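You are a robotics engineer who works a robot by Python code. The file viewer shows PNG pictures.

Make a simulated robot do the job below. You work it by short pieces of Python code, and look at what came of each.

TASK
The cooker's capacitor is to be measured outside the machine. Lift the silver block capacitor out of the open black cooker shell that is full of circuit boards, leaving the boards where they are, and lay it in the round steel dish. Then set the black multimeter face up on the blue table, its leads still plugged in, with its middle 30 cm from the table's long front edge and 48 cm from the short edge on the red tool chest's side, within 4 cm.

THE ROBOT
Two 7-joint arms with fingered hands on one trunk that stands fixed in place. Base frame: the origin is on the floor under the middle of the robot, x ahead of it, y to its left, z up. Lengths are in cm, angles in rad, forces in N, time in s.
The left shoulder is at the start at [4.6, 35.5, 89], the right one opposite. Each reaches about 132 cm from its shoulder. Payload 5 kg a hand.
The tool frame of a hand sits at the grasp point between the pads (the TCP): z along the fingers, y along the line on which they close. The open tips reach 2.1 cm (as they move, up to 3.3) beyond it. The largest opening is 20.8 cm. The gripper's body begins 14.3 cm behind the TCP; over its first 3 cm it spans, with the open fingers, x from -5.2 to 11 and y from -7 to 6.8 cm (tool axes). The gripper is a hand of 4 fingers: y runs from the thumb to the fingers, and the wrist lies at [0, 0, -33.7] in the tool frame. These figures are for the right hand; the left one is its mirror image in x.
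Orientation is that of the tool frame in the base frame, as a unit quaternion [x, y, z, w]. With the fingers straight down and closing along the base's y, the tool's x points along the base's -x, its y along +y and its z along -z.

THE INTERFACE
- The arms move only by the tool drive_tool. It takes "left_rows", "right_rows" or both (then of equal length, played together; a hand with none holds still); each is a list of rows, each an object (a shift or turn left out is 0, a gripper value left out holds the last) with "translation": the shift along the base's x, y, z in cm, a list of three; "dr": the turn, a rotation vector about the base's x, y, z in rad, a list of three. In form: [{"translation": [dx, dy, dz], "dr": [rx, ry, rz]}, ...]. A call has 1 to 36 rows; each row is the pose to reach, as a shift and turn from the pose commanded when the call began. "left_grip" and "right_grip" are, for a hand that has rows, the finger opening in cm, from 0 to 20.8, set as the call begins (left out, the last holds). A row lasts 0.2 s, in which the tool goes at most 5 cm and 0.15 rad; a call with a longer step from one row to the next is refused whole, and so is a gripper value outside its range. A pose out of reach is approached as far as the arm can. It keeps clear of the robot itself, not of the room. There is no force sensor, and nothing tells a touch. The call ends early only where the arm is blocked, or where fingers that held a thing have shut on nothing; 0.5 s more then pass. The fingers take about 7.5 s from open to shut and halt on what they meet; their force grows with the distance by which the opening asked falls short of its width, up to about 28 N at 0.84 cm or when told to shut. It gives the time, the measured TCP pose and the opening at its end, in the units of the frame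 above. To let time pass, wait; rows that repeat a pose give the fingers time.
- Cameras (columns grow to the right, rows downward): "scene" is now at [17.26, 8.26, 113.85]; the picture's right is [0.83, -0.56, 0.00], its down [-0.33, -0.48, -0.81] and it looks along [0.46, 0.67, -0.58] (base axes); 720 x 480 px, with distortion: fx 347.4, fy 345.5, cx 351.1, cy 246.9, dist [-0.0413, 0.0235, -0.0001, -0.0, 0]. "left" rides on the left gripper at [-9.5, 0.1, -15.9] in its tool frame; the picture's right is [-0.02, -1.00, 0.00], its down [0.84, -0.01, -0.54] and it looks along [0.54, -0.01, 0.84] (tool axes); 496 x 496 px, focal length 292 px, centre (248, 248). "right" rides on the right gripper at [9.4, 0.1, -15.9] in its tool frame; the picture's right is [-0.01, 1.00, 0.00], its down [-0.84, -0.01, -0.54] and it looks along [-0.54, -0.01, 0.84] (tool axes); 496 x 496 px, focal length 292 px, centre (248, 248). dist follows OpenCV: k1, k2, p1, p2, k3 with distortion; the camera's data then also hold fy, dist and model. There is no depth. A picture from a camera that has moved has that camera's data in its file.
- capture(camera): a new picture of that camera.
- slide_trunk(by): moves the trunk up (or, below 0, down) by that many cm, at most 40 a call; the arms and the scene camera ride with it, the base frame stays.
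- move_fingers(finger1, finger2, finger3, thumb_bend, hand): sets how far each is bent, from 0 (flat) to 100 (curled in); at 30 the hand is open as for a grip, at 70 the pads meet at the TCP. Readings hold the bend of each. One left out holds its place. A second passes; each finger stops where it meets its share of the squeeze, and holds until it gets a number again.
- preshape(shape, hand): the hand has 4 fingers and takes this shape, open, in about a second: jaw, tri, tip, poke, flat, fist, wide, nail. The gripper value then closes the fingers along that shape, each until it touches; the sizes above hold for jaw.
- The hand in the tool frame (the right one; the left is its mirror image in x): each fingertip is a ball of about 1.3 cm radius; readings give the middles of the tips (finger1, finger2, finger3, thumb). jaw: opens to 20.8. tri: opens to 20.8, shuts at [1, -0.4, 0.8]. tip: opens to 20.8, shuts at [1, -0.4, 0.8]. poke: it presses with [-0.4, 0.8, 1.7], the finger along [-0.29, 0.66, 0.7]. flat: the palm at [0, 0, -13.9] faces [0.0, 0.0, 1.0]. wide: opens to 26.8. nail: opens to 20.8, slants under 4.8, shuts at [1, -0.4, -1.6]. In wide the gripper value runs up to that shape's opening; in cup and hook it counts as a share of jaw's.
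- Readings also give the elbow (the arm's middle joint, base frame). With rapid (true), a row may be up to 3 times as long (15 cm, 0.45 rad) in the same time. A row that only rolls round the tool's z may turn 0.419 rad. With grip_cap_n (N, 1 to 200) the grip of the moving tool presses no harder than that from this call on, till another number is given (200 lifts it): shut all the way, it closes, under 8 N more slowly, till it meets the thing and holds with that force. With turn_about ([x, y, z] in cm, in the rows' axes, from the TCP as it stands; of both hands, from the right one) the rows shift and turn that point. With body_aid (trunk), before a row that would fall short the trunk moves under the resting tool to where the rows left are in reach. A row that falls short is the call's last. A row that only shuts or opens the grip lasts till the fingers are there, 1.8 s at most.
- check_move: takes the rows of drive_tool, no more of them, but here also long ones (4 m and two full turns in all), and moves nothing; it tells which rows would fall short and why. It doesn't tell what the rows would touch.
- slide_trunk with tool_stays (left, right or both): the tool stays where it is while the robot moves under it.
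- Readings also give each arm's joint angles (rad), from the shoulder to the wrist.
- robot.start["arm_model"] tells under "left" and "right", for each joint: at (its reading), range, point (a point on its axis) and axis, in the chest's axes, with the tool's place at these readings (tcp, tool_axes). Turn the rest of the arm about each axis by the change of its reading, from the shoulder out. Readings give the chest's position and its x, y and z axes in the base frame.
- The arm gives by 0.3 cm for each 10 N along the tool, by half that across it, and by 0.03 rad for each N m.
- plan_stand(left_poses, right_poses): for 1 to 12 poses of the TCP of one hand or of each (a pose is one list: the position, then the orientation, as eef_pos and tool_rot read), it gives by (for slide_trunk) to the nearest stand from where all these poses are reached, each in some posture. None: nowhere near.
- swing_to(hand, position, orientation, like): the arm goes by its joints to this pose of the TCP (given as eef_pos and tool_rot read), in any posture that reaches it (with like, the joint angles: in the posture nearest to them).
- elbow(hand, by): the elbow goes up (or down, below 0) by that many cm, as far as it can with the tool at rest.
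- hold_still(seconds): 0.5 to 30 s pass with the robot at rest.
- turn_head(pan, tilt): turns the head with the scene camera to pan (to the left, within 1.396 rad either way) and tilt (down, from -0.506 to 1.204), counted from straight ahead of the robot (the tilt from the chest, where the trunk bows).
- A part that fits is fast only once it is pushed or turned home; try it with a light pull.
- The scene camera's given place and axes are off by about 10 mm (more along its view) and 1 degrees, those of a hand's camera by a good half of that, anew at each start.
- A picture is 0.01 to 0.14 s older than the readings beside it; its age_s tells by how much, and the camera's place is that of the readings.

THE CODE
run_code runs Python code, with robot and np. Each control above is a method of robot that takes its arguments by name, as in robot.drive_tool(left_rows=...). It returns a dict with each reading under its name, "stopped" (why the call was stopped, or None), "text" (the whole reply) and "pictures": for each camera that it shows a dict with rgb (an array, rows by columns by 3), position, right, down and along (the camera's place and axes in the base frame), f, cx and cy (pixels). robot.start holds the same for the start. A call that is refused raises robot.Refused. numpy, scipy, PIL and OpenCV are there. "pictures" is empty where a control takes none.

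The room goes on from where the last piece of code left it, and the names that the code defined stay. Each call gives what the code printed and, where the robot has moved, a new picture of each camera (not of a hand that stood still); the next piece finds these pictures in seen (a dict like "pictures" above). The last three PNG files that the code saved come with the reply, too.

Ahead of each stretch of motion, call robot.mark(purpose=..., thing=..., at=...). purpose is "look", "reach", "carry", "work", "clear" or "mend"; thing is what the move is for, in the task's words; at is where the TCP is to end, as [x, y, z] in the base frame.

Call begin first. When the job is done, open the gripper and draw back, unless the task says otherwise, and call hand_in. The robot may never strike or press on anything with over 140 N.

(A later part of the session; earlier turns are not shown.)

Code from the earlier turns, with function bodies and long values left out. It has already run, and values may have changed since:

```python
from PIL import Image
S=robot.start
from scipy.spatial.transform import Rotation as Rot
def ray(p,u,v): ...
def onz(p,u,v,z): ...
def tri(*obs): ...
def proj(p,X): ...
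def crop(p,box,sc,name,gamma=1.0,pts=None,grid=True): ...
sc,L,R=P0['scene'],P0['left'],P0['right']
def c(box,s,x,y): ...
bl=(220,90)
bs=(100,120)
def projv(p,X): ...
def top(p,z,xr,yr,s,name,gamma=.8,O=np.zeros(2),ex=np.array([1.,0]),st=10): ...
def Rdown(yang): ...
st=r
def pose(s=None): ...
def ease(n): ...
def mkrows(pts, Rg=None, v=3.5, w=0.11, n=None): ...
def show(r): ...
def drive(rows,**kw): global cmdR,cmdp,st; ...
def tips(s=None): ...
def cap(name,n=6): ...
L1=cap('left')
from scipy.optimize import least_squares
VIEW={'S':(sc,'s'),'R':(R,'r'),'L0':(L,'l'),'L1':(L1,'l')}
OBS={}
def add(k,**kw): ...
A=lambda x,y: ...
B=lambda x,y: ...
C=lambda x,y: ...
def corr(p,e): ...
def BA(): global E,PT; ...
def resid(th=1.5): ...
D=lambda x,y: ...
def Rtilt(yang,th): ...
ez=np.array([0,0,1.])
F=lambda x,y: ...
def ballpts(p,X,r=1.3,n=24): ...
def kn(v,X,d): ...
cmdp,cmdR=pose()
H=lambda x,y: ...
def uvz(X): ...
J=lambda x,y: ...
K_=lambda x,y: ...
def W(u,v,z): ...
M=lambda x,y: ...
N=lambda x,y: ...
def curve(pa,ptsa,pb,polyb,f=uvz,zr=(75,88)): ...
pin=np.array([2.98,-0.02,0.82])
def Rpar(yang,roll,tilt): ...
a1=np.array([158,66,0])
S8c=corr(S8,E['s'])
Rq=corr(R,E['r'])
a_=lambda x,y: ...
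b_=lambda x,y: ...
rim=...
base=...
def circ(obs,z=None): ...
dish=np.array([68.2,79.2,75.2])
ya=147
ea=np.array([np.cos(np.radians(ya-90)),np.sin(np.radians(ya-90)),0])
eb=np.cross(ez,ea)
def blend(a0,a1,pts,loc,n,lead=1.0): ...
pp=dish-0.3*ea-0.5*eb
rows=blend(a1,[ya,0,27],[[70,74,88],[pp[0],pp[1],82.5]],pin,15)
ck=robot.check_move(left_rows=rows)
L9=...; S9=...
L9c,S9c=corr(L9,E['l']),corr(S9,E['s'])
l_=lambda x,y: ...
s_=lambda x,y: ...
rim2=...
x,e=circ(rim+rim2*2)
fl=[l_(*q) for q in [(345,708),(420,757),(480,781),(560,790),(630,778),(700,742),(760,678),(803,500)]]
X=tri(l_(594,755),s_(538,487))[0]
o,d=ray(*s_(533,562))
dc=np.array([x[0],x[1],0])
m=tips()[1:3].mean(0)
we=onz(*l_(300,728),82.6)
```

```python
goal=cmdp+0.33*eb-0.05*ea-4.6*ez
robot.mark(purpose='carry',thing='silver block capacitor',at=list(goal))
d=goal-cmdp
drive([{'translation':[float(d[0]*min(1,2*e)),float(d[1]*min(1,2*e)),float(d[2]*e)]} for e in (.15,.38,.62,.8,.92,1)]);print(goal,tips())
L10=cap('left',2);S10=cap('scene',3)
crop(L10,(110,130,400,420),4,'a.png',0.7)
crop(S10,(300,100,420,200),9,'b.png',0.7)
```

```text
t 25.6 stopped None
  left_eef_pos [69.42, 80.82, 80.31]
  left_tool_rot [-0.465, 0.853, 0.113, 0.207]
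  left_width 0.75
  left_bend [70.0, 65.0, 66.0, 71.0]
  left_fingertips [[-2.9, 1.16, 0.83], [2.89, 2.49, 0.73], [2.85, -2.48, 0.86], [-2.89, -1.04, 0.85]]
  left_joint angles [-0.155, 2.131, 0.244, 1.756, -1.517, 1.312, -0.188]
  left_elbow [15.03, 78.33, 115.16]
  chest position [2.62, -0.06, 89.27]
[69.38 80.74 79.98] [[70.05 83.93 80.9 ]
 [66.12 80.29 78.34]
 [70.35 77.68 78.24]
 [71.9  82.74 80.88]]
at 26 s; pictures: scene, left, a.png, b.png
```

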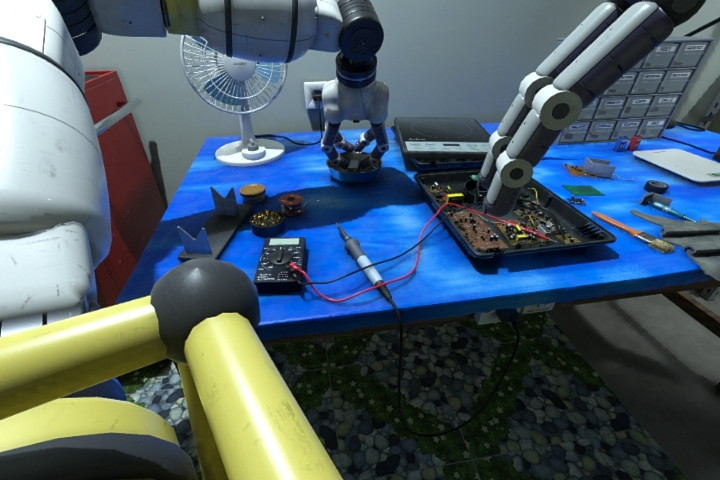

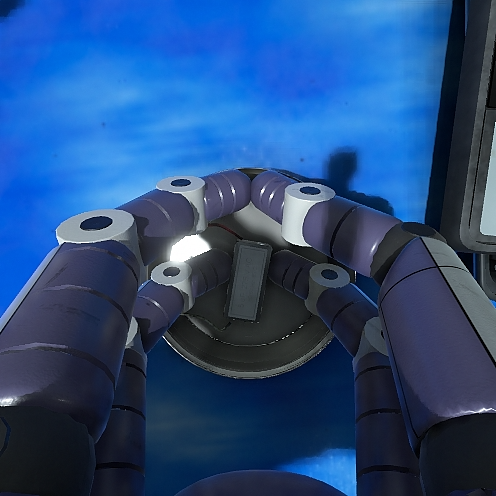

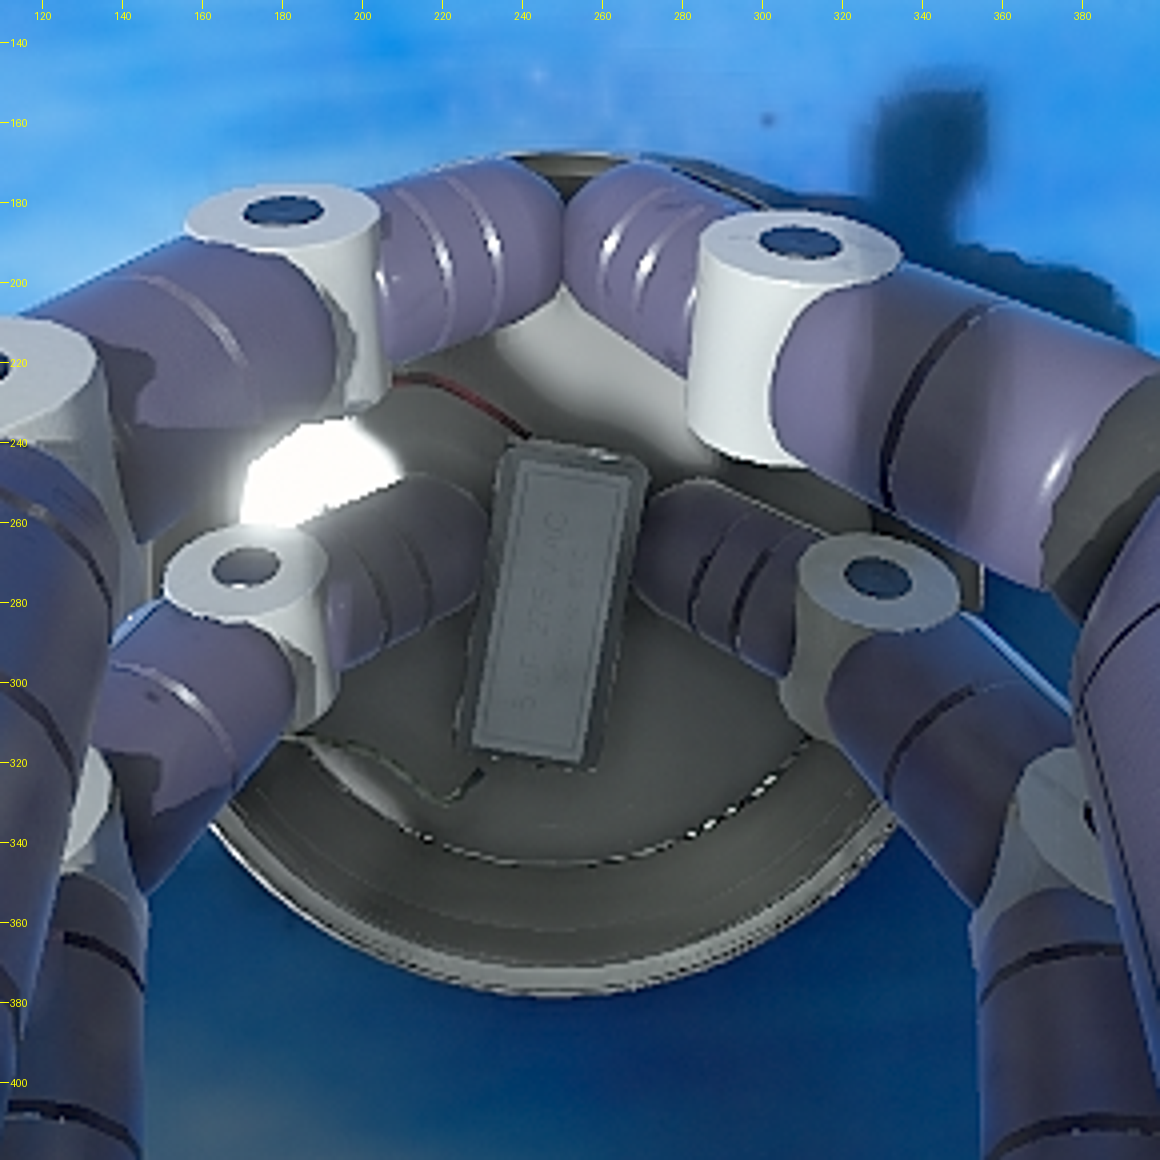

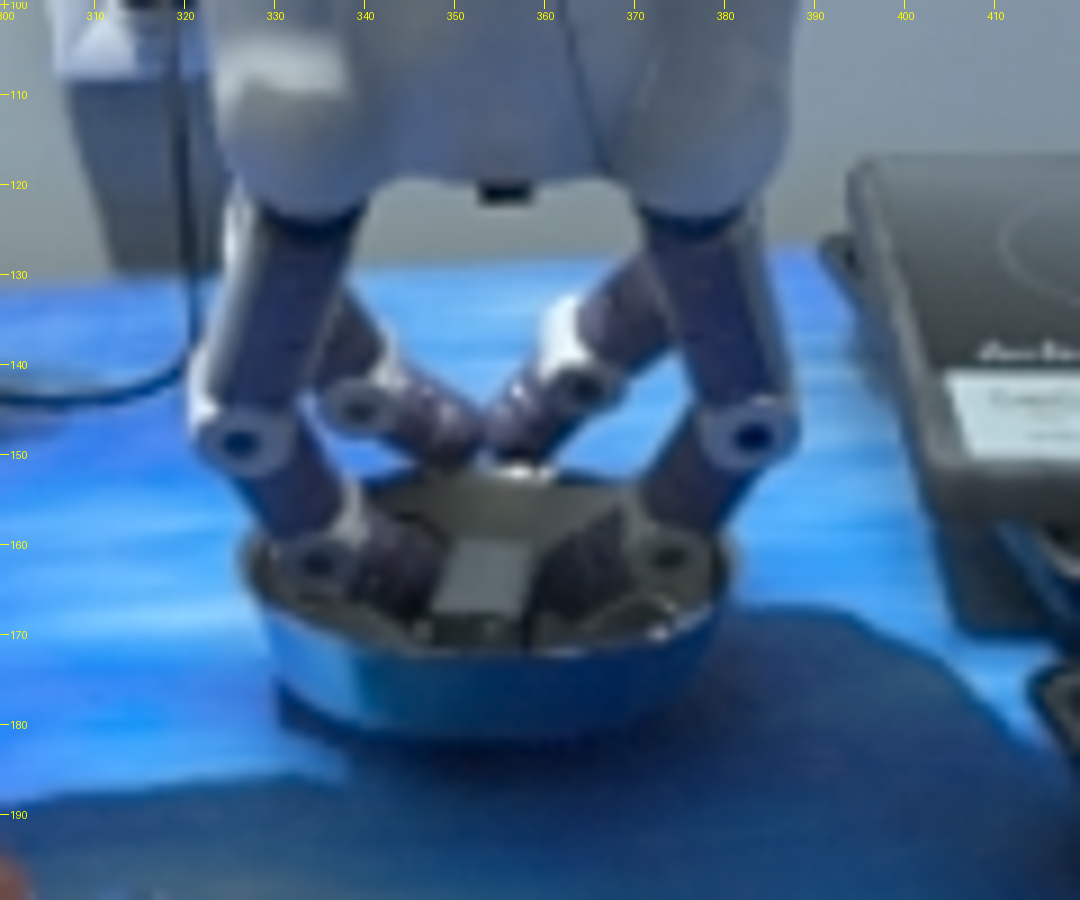

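```python
Sc,L0c,L1c,Rq=corr(sc,E['s']),corr(L,E['l']),corr(L1,E['l']),corr(R,E['r'])
S10c=corr(S10,E['s'])
zt=77.65
mc=[onz(Sc,*c(bs,4,*q),zt) for q in [(664,468),(821,467),(803,647),(615,648)]]
print(mc,np.mean(mc,0),[np.linalg.norm(mc[i]-mc[i-1]) for i in range(4)]);d=mc[0]+mc[1]-mc[2]-mc[3];print(np.degrees(np.arctan2(d[1],d[0])))
print([onz(L0c,*c(bl,4,*q),zt) for q in [(523,737),(537,968)]],[onz(L1c,*D(*q),zt) for q in [(680,511),(697,406),(1062,408),(1025,513)]])
print('bottom',[onz(L1c,*D(*q),75.1) for q in [(690,336),(1038,337)]],onz(L0c,*c(bl,4,503,707),75.1),onz(Sc,*c(bs,4,800,692),75.1))
print('plug',tri((L0c,*c(bl,4,690,915)),(Sc,*c(bs,4,765,577)),(L1c,*D(995,468))))
# table edges
def edgepts(p,a,b,n=25,w=5):
    a=np.array(a,float);b=np.array(b,float);t=(b-a)/np.linalg.norm(b-a);nn=np.array([-t[1],t[0]]);out=[]
    from scipy.ndimage import map_coordinates
    bl_=p['rgb'][...,2].astype(float)
    for s in np.linspace(0,1,n):
        ds=np.arange(-w,w+.01,.1);q=a+s*(b-a)+ds[:,None]*nn
        g=np.abs(np.convolve(np.gradient(map_coordinates(bl_,[q[:,1],q[:,0]],order=1)),np.ones(11),'same'))
        out.append(q[np.argmax(g)])
    return np.array(out)
for Z in (75.0,75.2):
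  print('Z',Z)
  for nm,p,a,b in [('front L0',L0c,(250,366),(385,337.5)),('front S',Sc,(262,323),(690,268)),('front R',Rq,(115,277),(420,166)),('short L0',L0c,(30,12),(240,361)),('short S',Sc,(204,140),(117,298))]:
    X=np.array([onz(p,*q,Z) for q in edgepts(p,a,b)])[:,:2];m=X.mean(0);u,s_v,vt=np.linalg.svd(X-m)
    ang=np.degrees(np.arctan2(vt[0,1],vt[0,0]))%90-90
    ex=np.array([np.cos(np.radians(-25)),np.sin(np.radians(-25))]);ey=np.array([-ex[1],ex[0]])
    print(nm,round(ang,2),'at',(m-[5.3,53.4])@np.c_[ex,ey],'sd',round(s_v[1]/5,2))
top(S10c,76,(15,70),(-3,52),18,'a.png',0.7,O=np.array([5.3,53.4]),ex=ex,st=5)
```

```text
[array([34.86, 60.03, 77.65]), array([40.92, 55.93, 77.65]), array([34.29, 45.11, 77.65]), array([28.18, 49.24, 77.65])] [34.56 52.58 77.65] [np.float64(12.698935340783754), np.float64(7.319640905145207), np.float64(12.696214568754364), np.float64(7.375663728133506)]
58.35579882553393
[array([34.81, 60.29, 77.65]), array([28.16, 49.51, 77.65])] [array([35.  , 59.97, 77.65]), array([41.24, 56.19, 77.65]), array([34.62, 45.65, 77.65]), array([28.18, 49.22, 77.65])]
bottom [array([41.01, 56.23, 75.1 ]), array([34.48, 45.7 , 75.1 ])] [34.48 59.82 75.1 ] [34.07 45.44 75.1 ]
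plug (array([34.48, 48.64, 78.66]), [0.24, 0.09, 0.24])
Z 75.0
front L0 -24.75 at [14.97 -0.83] sd 0.29
front S -25.23 at [58.38 -0.97] sd 0.1
front R -25.18 at [63.27 -0.95] sd 0.12
short L0 -25.93 at [ 0.38 36.88] sd 0.18
short S -25.31 at [ 0.4  38.47] sd 0.08
Z 75.2
front L0 -24.75 at [15.   -0.55] sd 0.29
front S -25.23 at [58.24 -1.15] sd 0.1
front R -25.18 at [63.24 -1.05] sd 0.12
short L0 -25.93 at [ 0.49 36.95] sd 0.18
short S -25.31 at [ 0.55 38.08] sd 0.08
at 26 s; pictures: a.png
```

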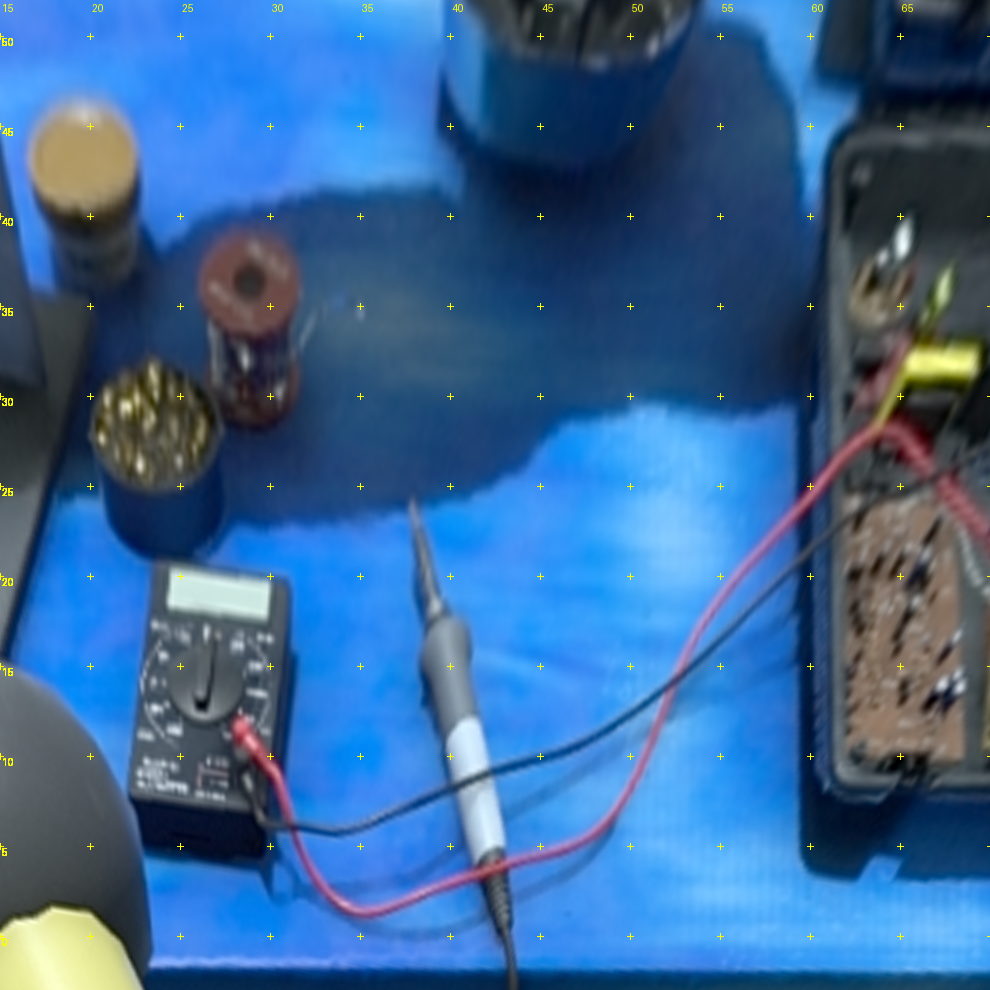

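```python
def vint(p1,uv1,p2,uv2):
    o1,d1=ray(p1,*uv1);o2,d2=ray(p2,*uv2);t=np.linalg.solve(np.c_[d1[:2],-d2[:2]],(o2-o1)[:2]);return o1+t[0]*d1
X=vint(Sc,(33,108),L0c,(50,146));print('chest front right top',X,'back right',onz(Sc,113,71,X[2]),'front',onz(Sc,0,110,X[2]))
AM=S['arm_model']['left']
def fk(q,s=None):
    s=s or st;Rm=Rot.identity();t=np.zeros(3);pts=[]
    for qi,a,p,ax_ in zip(q,AM['at'],AM['point'],AM['axis']):
        p=np.array(p);pts.append(Rm.apply(p)+t);Ri=Rot.from_rotvec(np.array(ax_)*(qi-a));t=t+Rm.apply(p-Ri.apply(p));Rm=Rm*Ri
    pts.append(Rm.apply(AM['tcp'])+t);Cx=np.array(s['chest axes']).T
    return np.array(pts)@Cx.T+s['chest position'],Rot.from_matrix(Cx)*Rm*Rot.from_matrix(np.array(AM['tool_axes']).T)
def ik(p,Rg,q0):
    lo,hi=np.array(AM['range']).T
    def res(q):
        P,Rm=fk(q);return np.r_[P[-1]-p,30*(Rm*Rg.inv()).as_rotvec(),0.3*(q-q0)]
    return least_squares(res,q0,bounds=(lo,hi)).x
mcen=np.array([34.6,52.7,77.65]);ml=np.array([np.cos(np.radians(58.2)),np.sin(np.radians(58.2)),0])
mg=mcen+0.4*ml
q=np.array(st['left_joint angles']);print(fk(q)[0][[3,-1]])
for p,Rg in [(cmdp+[0,0,6],Rpar(147,0,27)),((52,66,88),Rpar(148,0,12)),(mg+8*ez,Rpar(148.2,0,0)),(mg,Rpar(148.2,0,0))]:
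    q=ik(np.array(p),Rg,q);print(q,'elbow',fk(q)[0][3])
```

```text
chest front right top [  5.39 106.32  95.92] back right [ 23.96 151.94  95.92] front [  0.05 107.77  95.92]
[[ 15.2   78.17 115.06]
 [ 69.39  80.83  80.16]]
[-0.13  2.17  0.28  1.7  -1.45  1.37 -0.25] elbow [ 14.76  77.07 116.95]
[ 0.21  2.1   0.23  2.   -1.16  1.62 -0.09] elbow [  5.42  79.06 115.7 ]
[ 0.57  2.04  0.1   2.32 -0.85  1.68  0.14] elbow [ -2.69  80.66 111.77]
[ 0.62  1.98 -0.08  2.43 -0.98  1.59  0.18] elbow [ -2.11  82.28 108.41]
at 26 s; pictures: none, as the robot has not moved
```

```python
robot.mark(purpose='clear',thing='silver block capacitor',at=list(cmdp+[0,0,6]))
drive([{'translation':[0,0,0.3]}]*3,left_grip=3.6)
ft=np.array(st['left_fingertips']);gap=ft[1,1]-ft[2,1]-2.6;print('gap',gap)
if gap>2.9:
    n=18;P=[cmdp+[0,0,8.5],[52,66,88.5],mg+7.5*ez]
    rows=blend([147,0,27],[148.2,0,0],P,np.zeros(3),n)
    for i,r_ in enumerate(rows):
        e=np.clip((i-1)/(n-3),0,1);e=.5*e+.5*(3*e*e-2*e**3)
        r_['dr']=[float(x) for x in (Rpar(147+1.2*e,0,27*(1-e))*cmdR.inv()).as_rotvec()]
    print([np.array(r_['translation']) for r_ in rows[:6]])
    ck=robot.check_move(left_rows=rows);print(ck['text'])
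    if ck['text'].startswith('every'):
        robot.mark(purpose='reach',thing='black multimeter',at=list(mg))
        drive(rows,left_grip=9.8);print(tips())
        L11=cap('left',3);S11=cap('scene',3)
        crop(L11,(80,60,420,400),3,'a.png',0.6)
        crop(S11,(300,120,420,200),9,'b.png',0.7)
```

```text
t 27.0 stopped None
  left_eef_pos [69.35, 80.95, 80.35]
  left_tool_rot [-0.465, 0.854, 0.112, 0.207]
  left_width 3.93
  left_bend [62.0, 63.0, 63.0, 62.0]
  left_fingertips [[-2.9, 3.34, 0.95], [2.9, 3.1, 0.84], [2.93, -3.08, 0.83], [-2.89, -3.33, 0.81]]
  left_joint angles [-0.154, 2.133, 0.244, 1.756, -1.517, 1.314, -0.188]
  left_elbow [15.03, 78.33, 115.16]
  chest position [2.63, -0.05, 89.26]
gap 3.5799999999999996
[array([0.  , 0.  , 1.63]), array([0.  , 0.  , 3.68]), array([-0.44, -0.38,  5.95]), array([-2.17, -1.84,  7.4 ]), array([-4.38, -3.72,  8.07]), array([-6.81, -5.78,  8.33])]
every row is in reach
left fingertips at the last pose, as now bent (base frame): [[33.6, 57.4, 84.3], [30.7, 52.4, 84.2], [36.0, 49.1, 84.3], [39.2, 54.0, 84.4]]
t 31.3 stopped None
  left_eef_pos [34.83, 53.22, 85.12]
  left_tool_rot [-0.487, 0.874, 0.0, 0.004]
  left_width 9.75
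  left_bend [51.0, 51.0, 51.0, 51.0]
  left_fingertips [[-2.87, 6.19, 0.91], [2.92, 6.13, 0.88], [2.92, -6.14, 0.86], [-2.87, -6.24, 0.76]]
  left_joint angles [0.557, 1.958, 0.152, 2.323, -0.885, 1.747, 0.201]
  left_elbow [-0.47, 82.54, 108.33]
  chest position [2.63, 0.0, 89.26]
[[31.08 58.92 84.21]
 [28.09 53.97 84.2 ]
 [38.52 47.51 84.26]
 [41.65 52.38 84.4 ]]
at 31 s; pictures: scene, left, a.png, b.png
```

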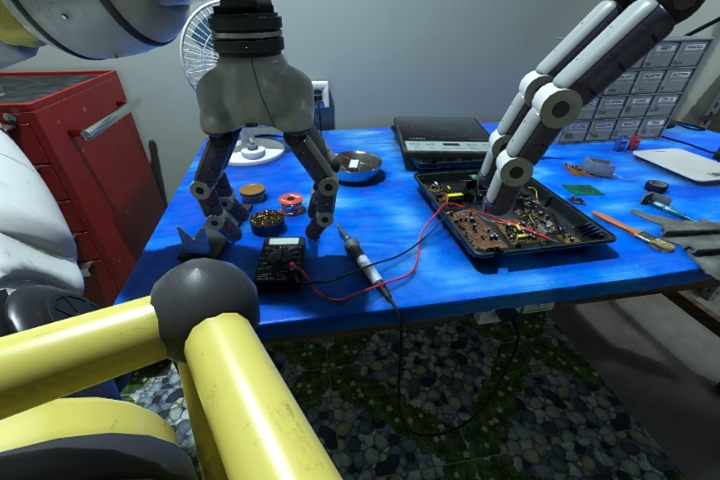

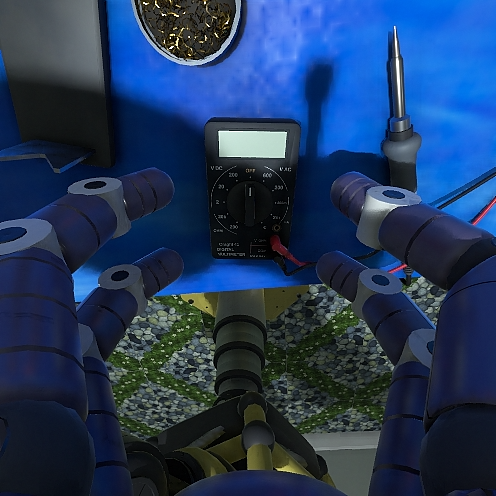

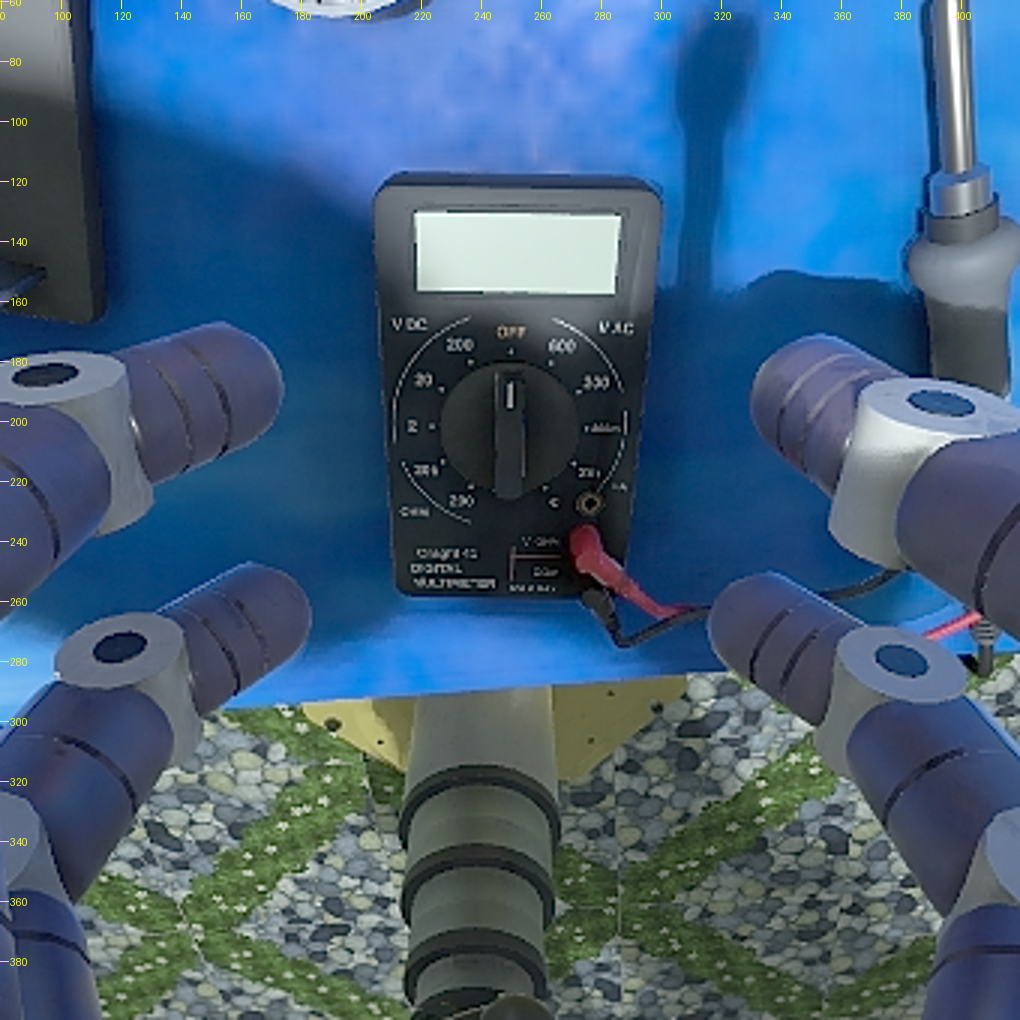

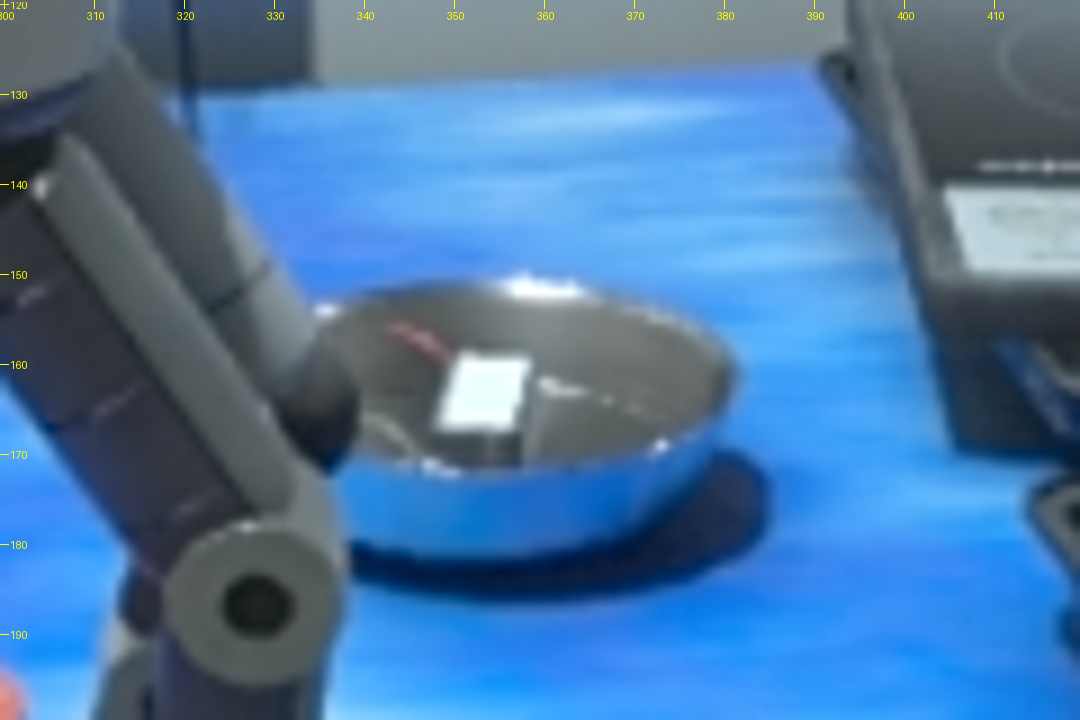

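```python
L11c=corr(L11,E['l']);Q=lambda x,y:c((80,60),3,x,y)
for k,uv in {'lcdTL':Q(414,211),'lcdTR':Q(621,214),'lcdBL':Q(417,291),'lcdBR':Q(615,294)}.items():
    print(k,*tri((L11c,*uv),*[(corr(VIEW[v][0],E[VIEW[v][1]]),*w) for v,w in OBS[k].items()]))
mc=[onz(L11c,*Q(*q),77.7) for q in [(372,185),(665,190),(621,597),(396,595)]]
m=np.mean(mc,0);d=mc[0]+mc[1]-mc[2]-mc[3];ang=np.degrees(np.arctan2(d[1],d[0]));print(m,ang,[np.linalg.norm(mc[i]-mc[i-1]) for i in range(4)])
if np.linalg.norm(m-mcen)<0.7 and abs(ang-58.2)<3:
    mcen=m;mg=mcen+0.3*ml;mg[2]=77.75
    off=pose()[0]-cmdp
    robot.mark(purpose='reach',thing='black multimeter',at=list(mg))
    drive(mkrows([mg-off*[1,1,0]],Rdown(ang+90),n=6));print(tips())
    if abs(pose()[0][2]-77.75)<0.25:
        drive([{'translation':[0,0,0]}],left_grip=6.2,grip_cap_n=20)
        L12=cap('left',2);crop(L12,(100,120,400,380),3,'a.png',0.6)
```

```text
lcdTL [35.37 59.14 77.67] [0.21, 0.1, 0.04, 0.11]
lcdTR [39.91 56.39 77.53] [0.12, 0.11, 0.07]
lcdBL [34.32 57.4  77.66] [0.24, 0.11, 0.06, 0.11]
lcdBR [38.87 54.66 77.53] [0.14, 0.12, 0.07]
[34.9  53.12 77.7 ] 58.4294611709956 [np.float64(12.269788289290002), np.float64(7.234692573493966), np.float64(12.258088599081814), np.float64(7.258311095725294)]
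t 32.9 stopped None
  left_eef_pos [35.11, 53.37, 77.78]
  left_tool_rot [-0.487, 0.873, 0.0, 0.002]
  left_width 9.75
  left_bend [51.0, 51.0, 51.0, 51.0]
  left_fingertips [[-2.87, 6.19, 0.91], [2.92, 6.13, 0.88], [2.92, -6.14, 0.86], [-2.87, -6.24, 0.76]]
  left_joint angles [0.639, 1.852, -0.03, 2.419, -1.021, 1.714, 0.253]
  left_elbow [0.64, 84.59, 102.84]
  chest position [2.64, 0.0, 89.26]
[[31.35 59.07 76.87]
 [28.36 54.11 76.88]
 [38.8  47.66 76.92]
 [41.93 52.54 77.04]]
t 33.9 stopped None
  left_eef_pos [35.11, 53.37, 77.73]
  left_tool_rot [-0.487, 0.874, 0.0, 0.004]
  left_width 7.16
  left_bend [57.0, 57.0, 57.0, 56.0]
  left_fingertips [[-2.84, 4.83, 0.78], [2.86, 4.79, 0.76], [2.84, -4.7, 0.78], [-2.89, -4.73, 0.86]]
  left_joint angles [0.639, 1.852, -0.03, 2.421, -1.023, 1.714, 0.253]
  left_elbow [0.64, 84.59, 102.84]
  chest position [2.64, 0.0, 89.26]
at 34 s; pictures: scene, left, a.png
```

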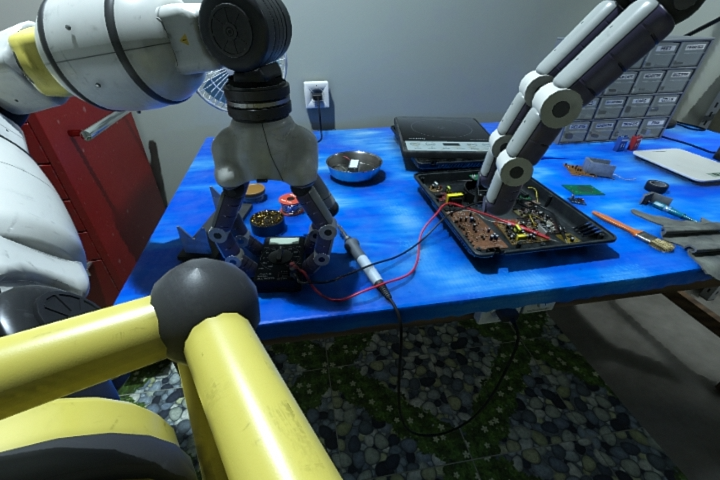

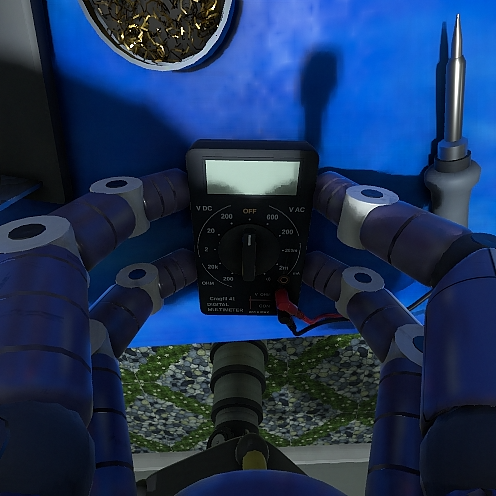

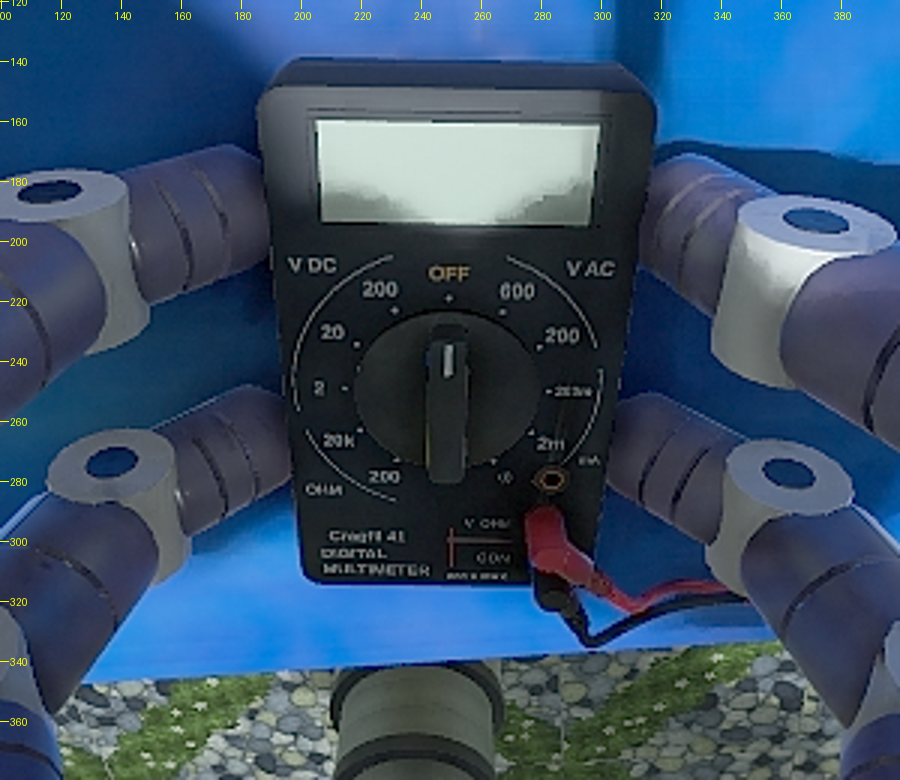

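```python
O=np.array([5.3,53.4])
def T(x,y,z): return np.array([*(O+x*ex+y*ey),z])
mgoal=T(48.4,29.05,77.75);tg=mgoal+0.3*ml;print(mgoal)
robot.mark(purpose='carry',thing='black multimeter',at=list(tg))
rows=mkrows([cmdp+[0,0,8.5],T(39,25,87),tg+[0,0,7.5],tg+[0,0,3]],n=22)
print([np.array(r_['translation']) for r_ in rows[:7]])
drive(rows)
L13=cap('left',2);S13=cap('scene',3);R13=cap('right',3)
crop(S13,(290,150,530,330),5,'a.png',0.6);crop(R13,(150,130,450,410),4,'b.png',0.6)
```

```text
[61.44 59.27 77.75]
[array([0.  , 0.  , 0.97]), array([0.  , 0.  , 2.15]), array([0.  , 0.  , 3.52]), array([0.07, 0.03, 5.06]), array([0.8 , 0.31, 6.54]), array([2.15, 0.85, 7.61]), array([3.83, 1.51, 8.26])]
t 38.8 stopped None
  left_eef_pos [61.55, 59.7, 80.76]
  left_tool_rot [-0.487, 0.874, 0.001, 0.003]
  left_width 7.15
  left_bend [57.0, 57.0, 57.0, 56.0]
  left_fingertips [[-2.84, 4.83, 0.78], [2.86, 4.79, 0.76], [2.84, -4.7, 0.78], [-2.89, -4.73, 0.86]]
  left_joint angles [-0.194, 2.218, 0.372, 1.799, -0.976, 1.443, -0.143]
  left_elbow [17.33, 75.3, 118.37]
  chest position [2.63, -0.01, 89.26]
at 39 s; pictures: scene, left, a.png, b.png
```

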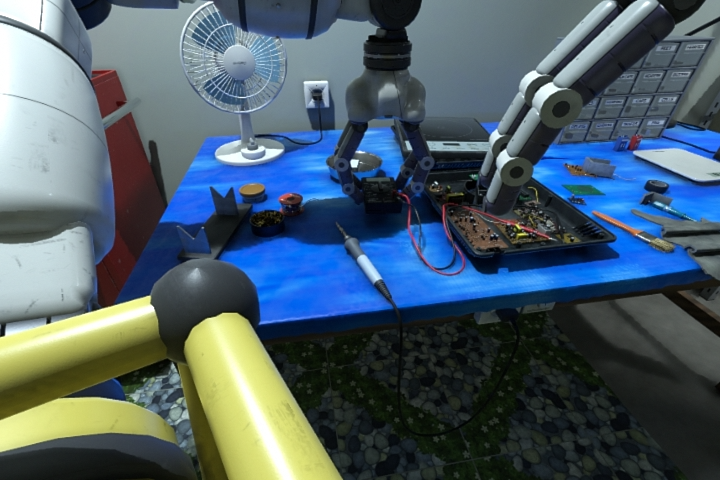

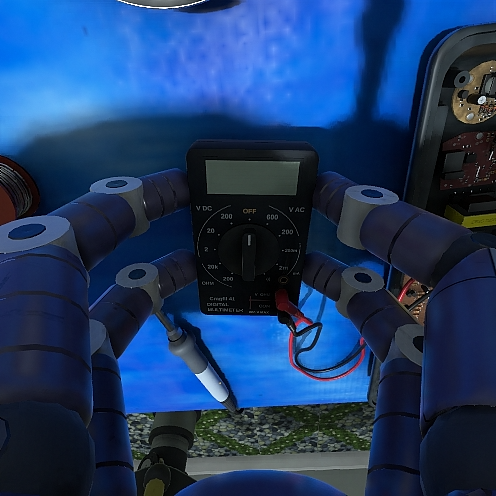

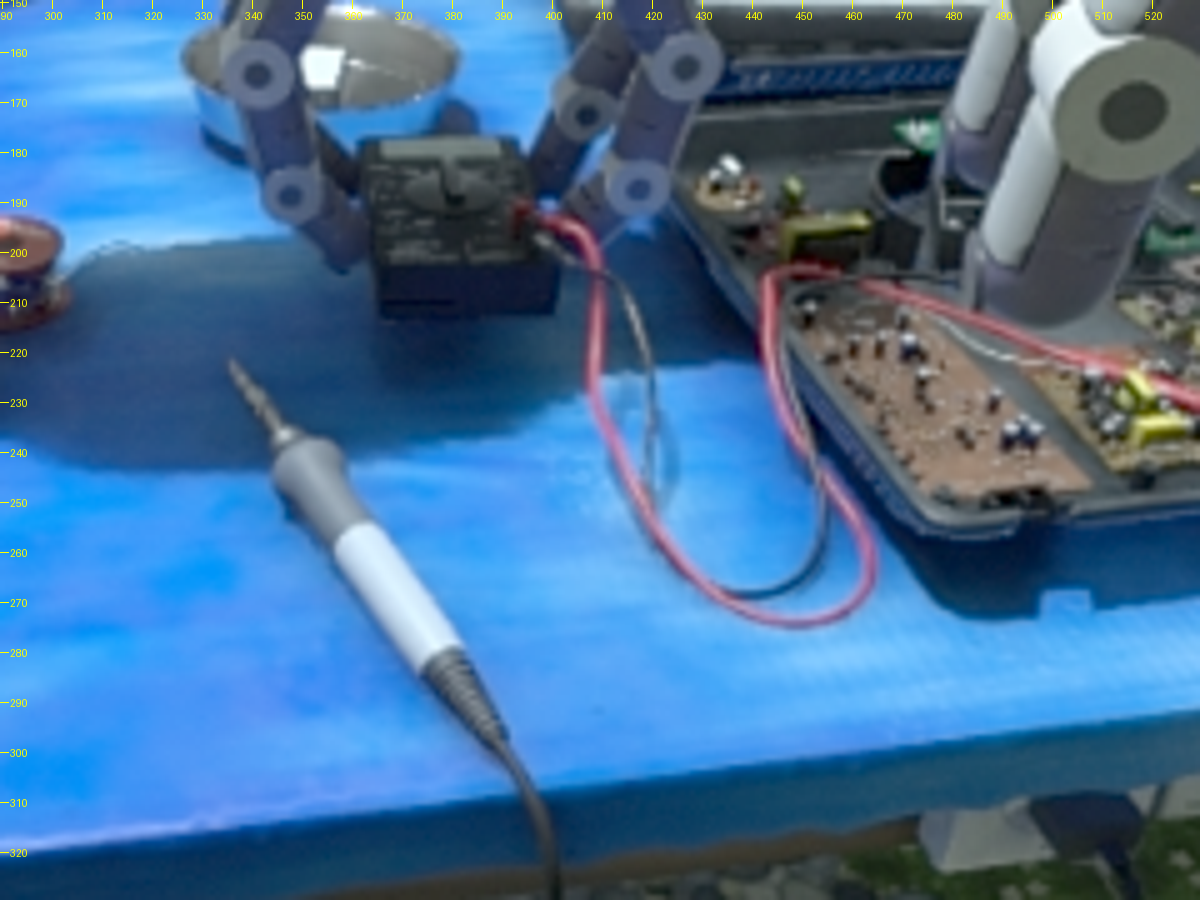

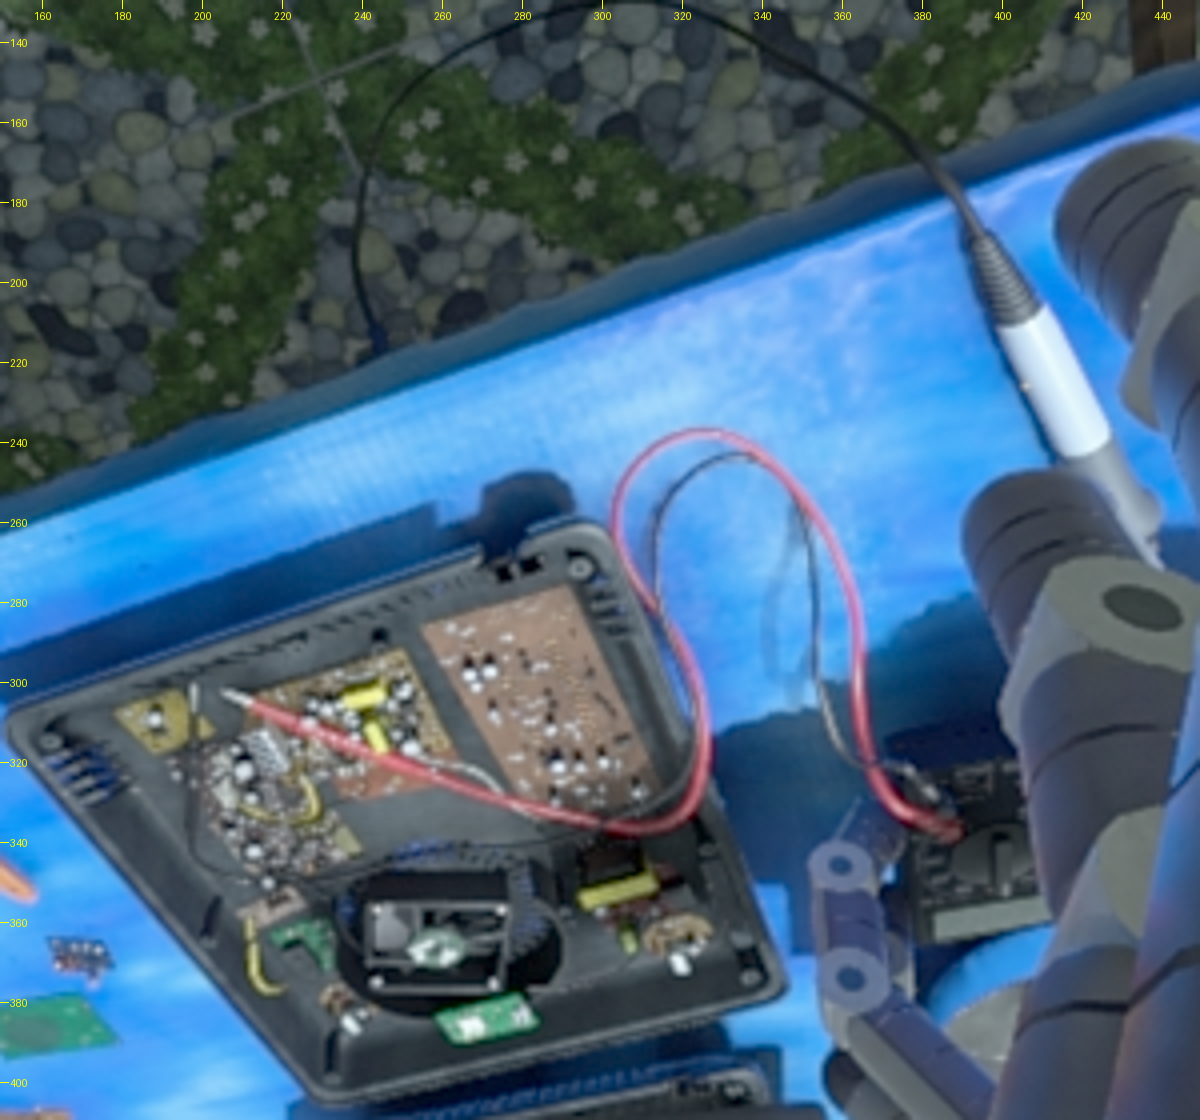

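```python
dz=77.70-pose()[0][2]
drive([{'translation':[0,0,float(dz*e)]} for e in (.25,.58,.85,1)])
if pose()[0][2]<77.95:
    robot.mark(purpose='clear',thing='black multimeter',at=list(cmdp+[-3,1,19]))
    drive([{'translation':[0,0,0]}],left_grip=9.6)
    if st['left_width']>9:
        drive(mkrows([cmdp+[0,0,10],cmdp+[-3,1,19]],n=8),left_grip=11.5)
L14=cap('left',3);S14=cap('scene',3);R14=cap('right',3)
crop(S14,(290,130,530,310),5,'a.png',0.6);crop(L14,(150,40,400,290),4,'b.png',0.6)
```

```text
t 40.0 stopped None
  left_eef_pos [61.71, 59.58, 77.71]
  left_tool_rot [-0.487, 0.874, 0.001, 0.003]
  left_width 7.15
  left_bend [57.0, 57.0, 57.0, 56.0]
  left_fingertips [[-2.84, 4.83, 0.78], [2.86, 4.79, 0.76], [2.84, -4.7, 0.78], [-2.89, -4.73, 0.86]]
  left_joint angles [-0.222, 2.196, 0.368, 1.831, -1.011, 1.407, -0.12]
  left_elbow [17.62, 76.24, 117.05]
  chest position [2.53, 0.03, 89.2]
t 41.2 stopped None
  left_eef_pos [61.71, 59.58, 77.72]
  left_tool_rot [-0.487, 0.874, 0.0, 0.002]
  left_width 9.6
  left_bend [52.0, 52.0, 52.0, 51.0]
  left_fingertips [[-2.93, 6.1, 0.83], [2.87, 6.04, 0.87], [2.88, -5.99, 0.8], [-2.91, -6.05, 0.8]]
  left_joint angles [-0.222, 2.194, 0.368, 1.831, -1.011, 1.407, -0.122]
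  left_elbow [17.79, 76.26, 117.08]
  chest position [2.52, 0.03, 89.2]
t 43.3 stopped None
  left_eef_pos [58.61, 60.74, 96.71]
  left_tool_rot [-0.488, 0.873, -0.001, 0.004]
  left_width 11.42
  left_bend [48.0, 48.0, 48.0, 48.0]
  left_fingertips [[-2.91, 6.96, 0.8], [2.88, 6.96, 0.72], [2.91, -7.04, 0.83], [-2.88, -7.02, 0.79]]
  left_joint angles [-0.059, 2.281, 0.431, 1.641, -0.859, 1.682, -0.222]
  left_elbow [13.45, 73.35, 122.48]
  chest position [2.53, 0.04, 89.2]
at 43 s; pictures: scene, left, a.png, b.png
```

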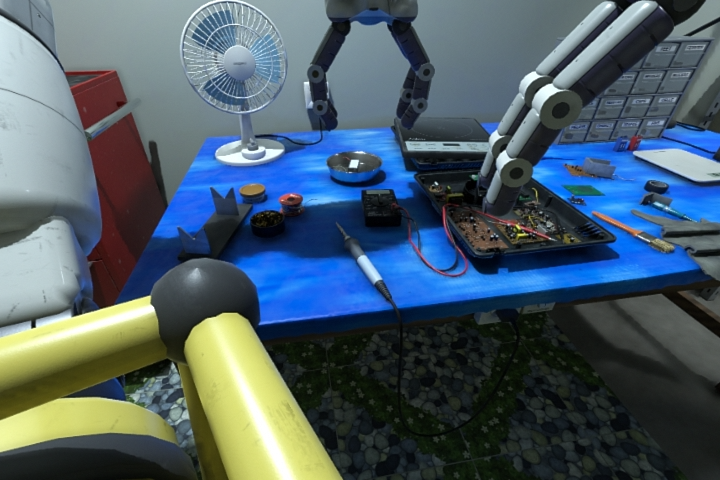

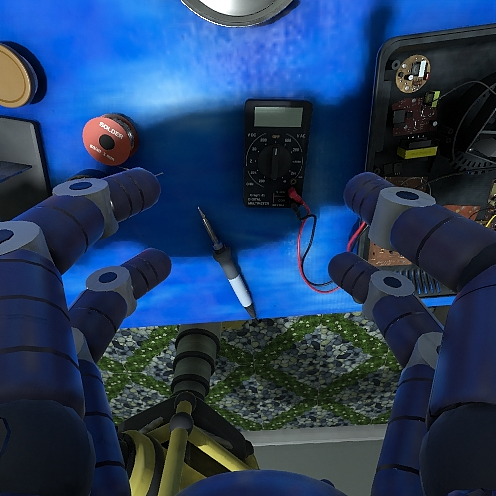

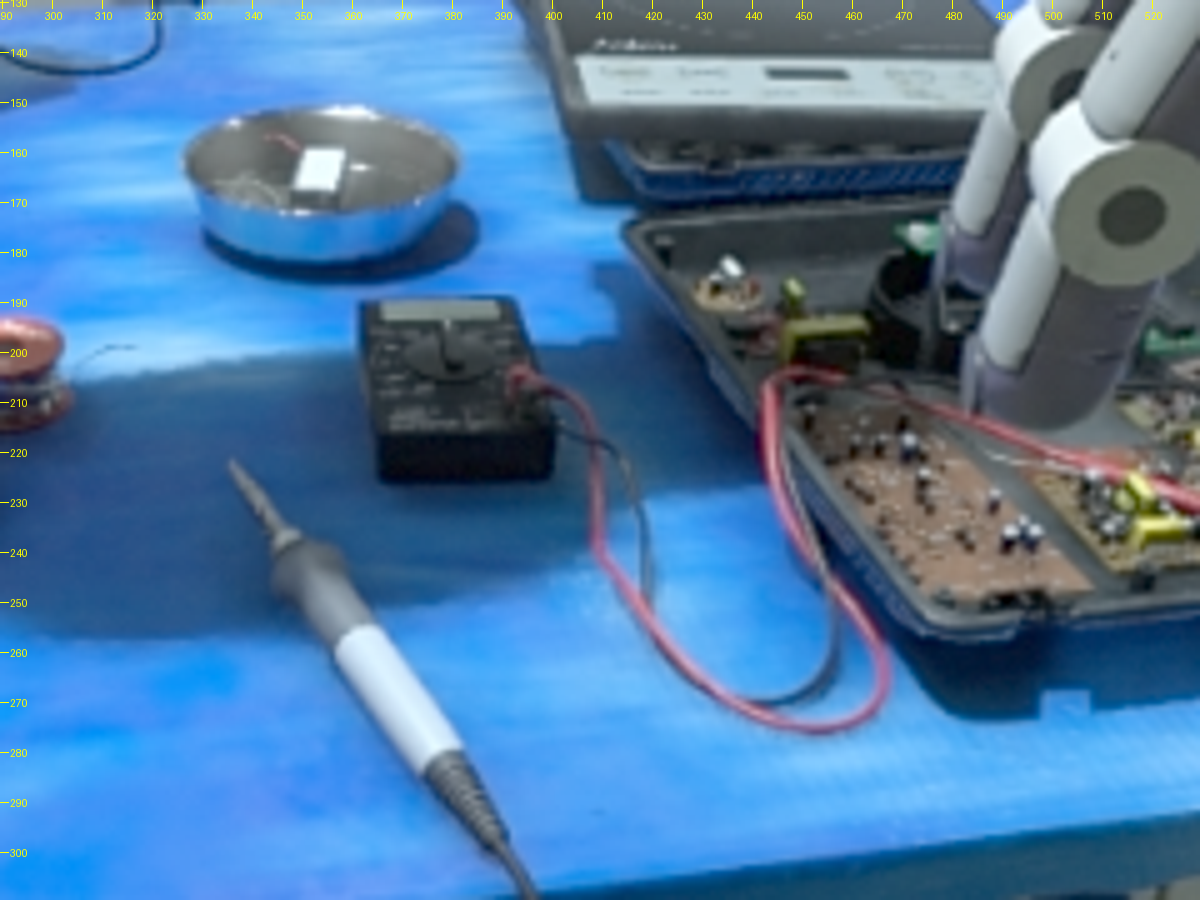

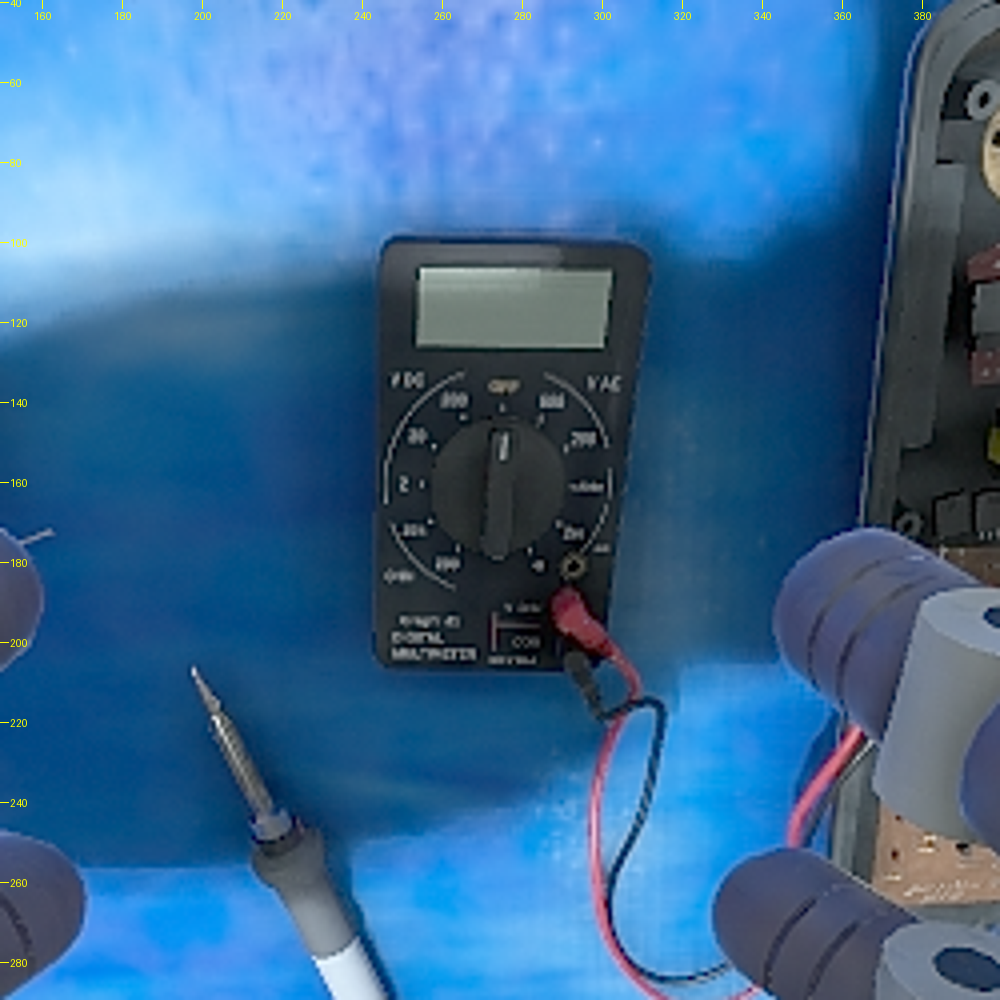

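```python
L14c,S14c,R14c=corr(L14,E['l']),corr(S14,E['s']),corr(R14,E['r'])
tb=lambda X:(np.array(X)[...,:2]-O)@np.c_[ex,ey]
m1=np.mean([onz(L14c,*c((150,40),4,*q),77.65) for q in [(379,243),(654,248),(606,673),(373,669)]],0)
m2=np.mean([onz(S14c,*c((290,130),5,*q),77.65) for q in [(360,298),(514,294),(556,427),(376,433)]],0)
fr=np.mean([tb(onz(L14c,*q,75.05)) for q in edgepts(L14c,(125,329),(350,311))],0)
sh=np.mean([tb(onz(S14c,*q,75.05)) for q in edgepts(S14c,(204,140),(117,298))],0)
print(fr,sh,'from short edge, from front edge:',tb(m1)-[sh[0],fr[1]],tb(m2)-[sh[0],fr[1]])
a=top(Rq,75.8,(55,95),(0,45),14,'a.png',0.6,O=O,ex=ex,st=5);b=top(R14c,75.8,(55,95),(0,45),14,'a.png',0.6,O=O,ex=ex,st=5)
Image.fromarray(np.hstack([np.array(a),np.array(b)])).save('a.png')
```

```text
[40.39 -0.21] [ 0.46 38.38] from short edge, from front edge: [47.97 29.05] [47.67 28.71]
at 43 s; pictures: a.png
```

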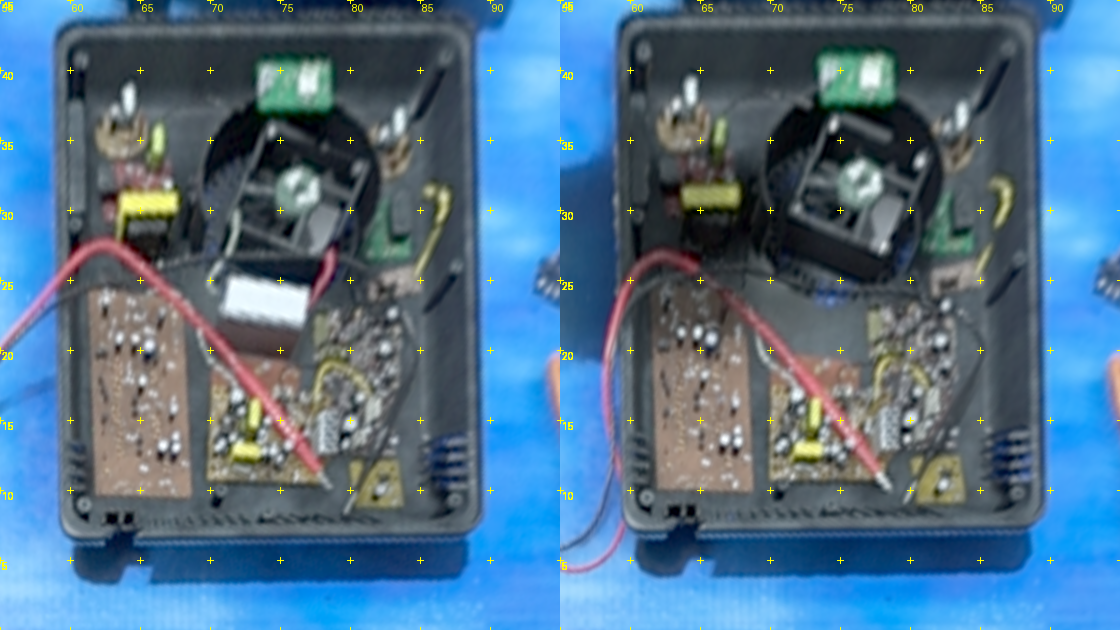

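Request:
hand_in()

```text
Handed in.
```

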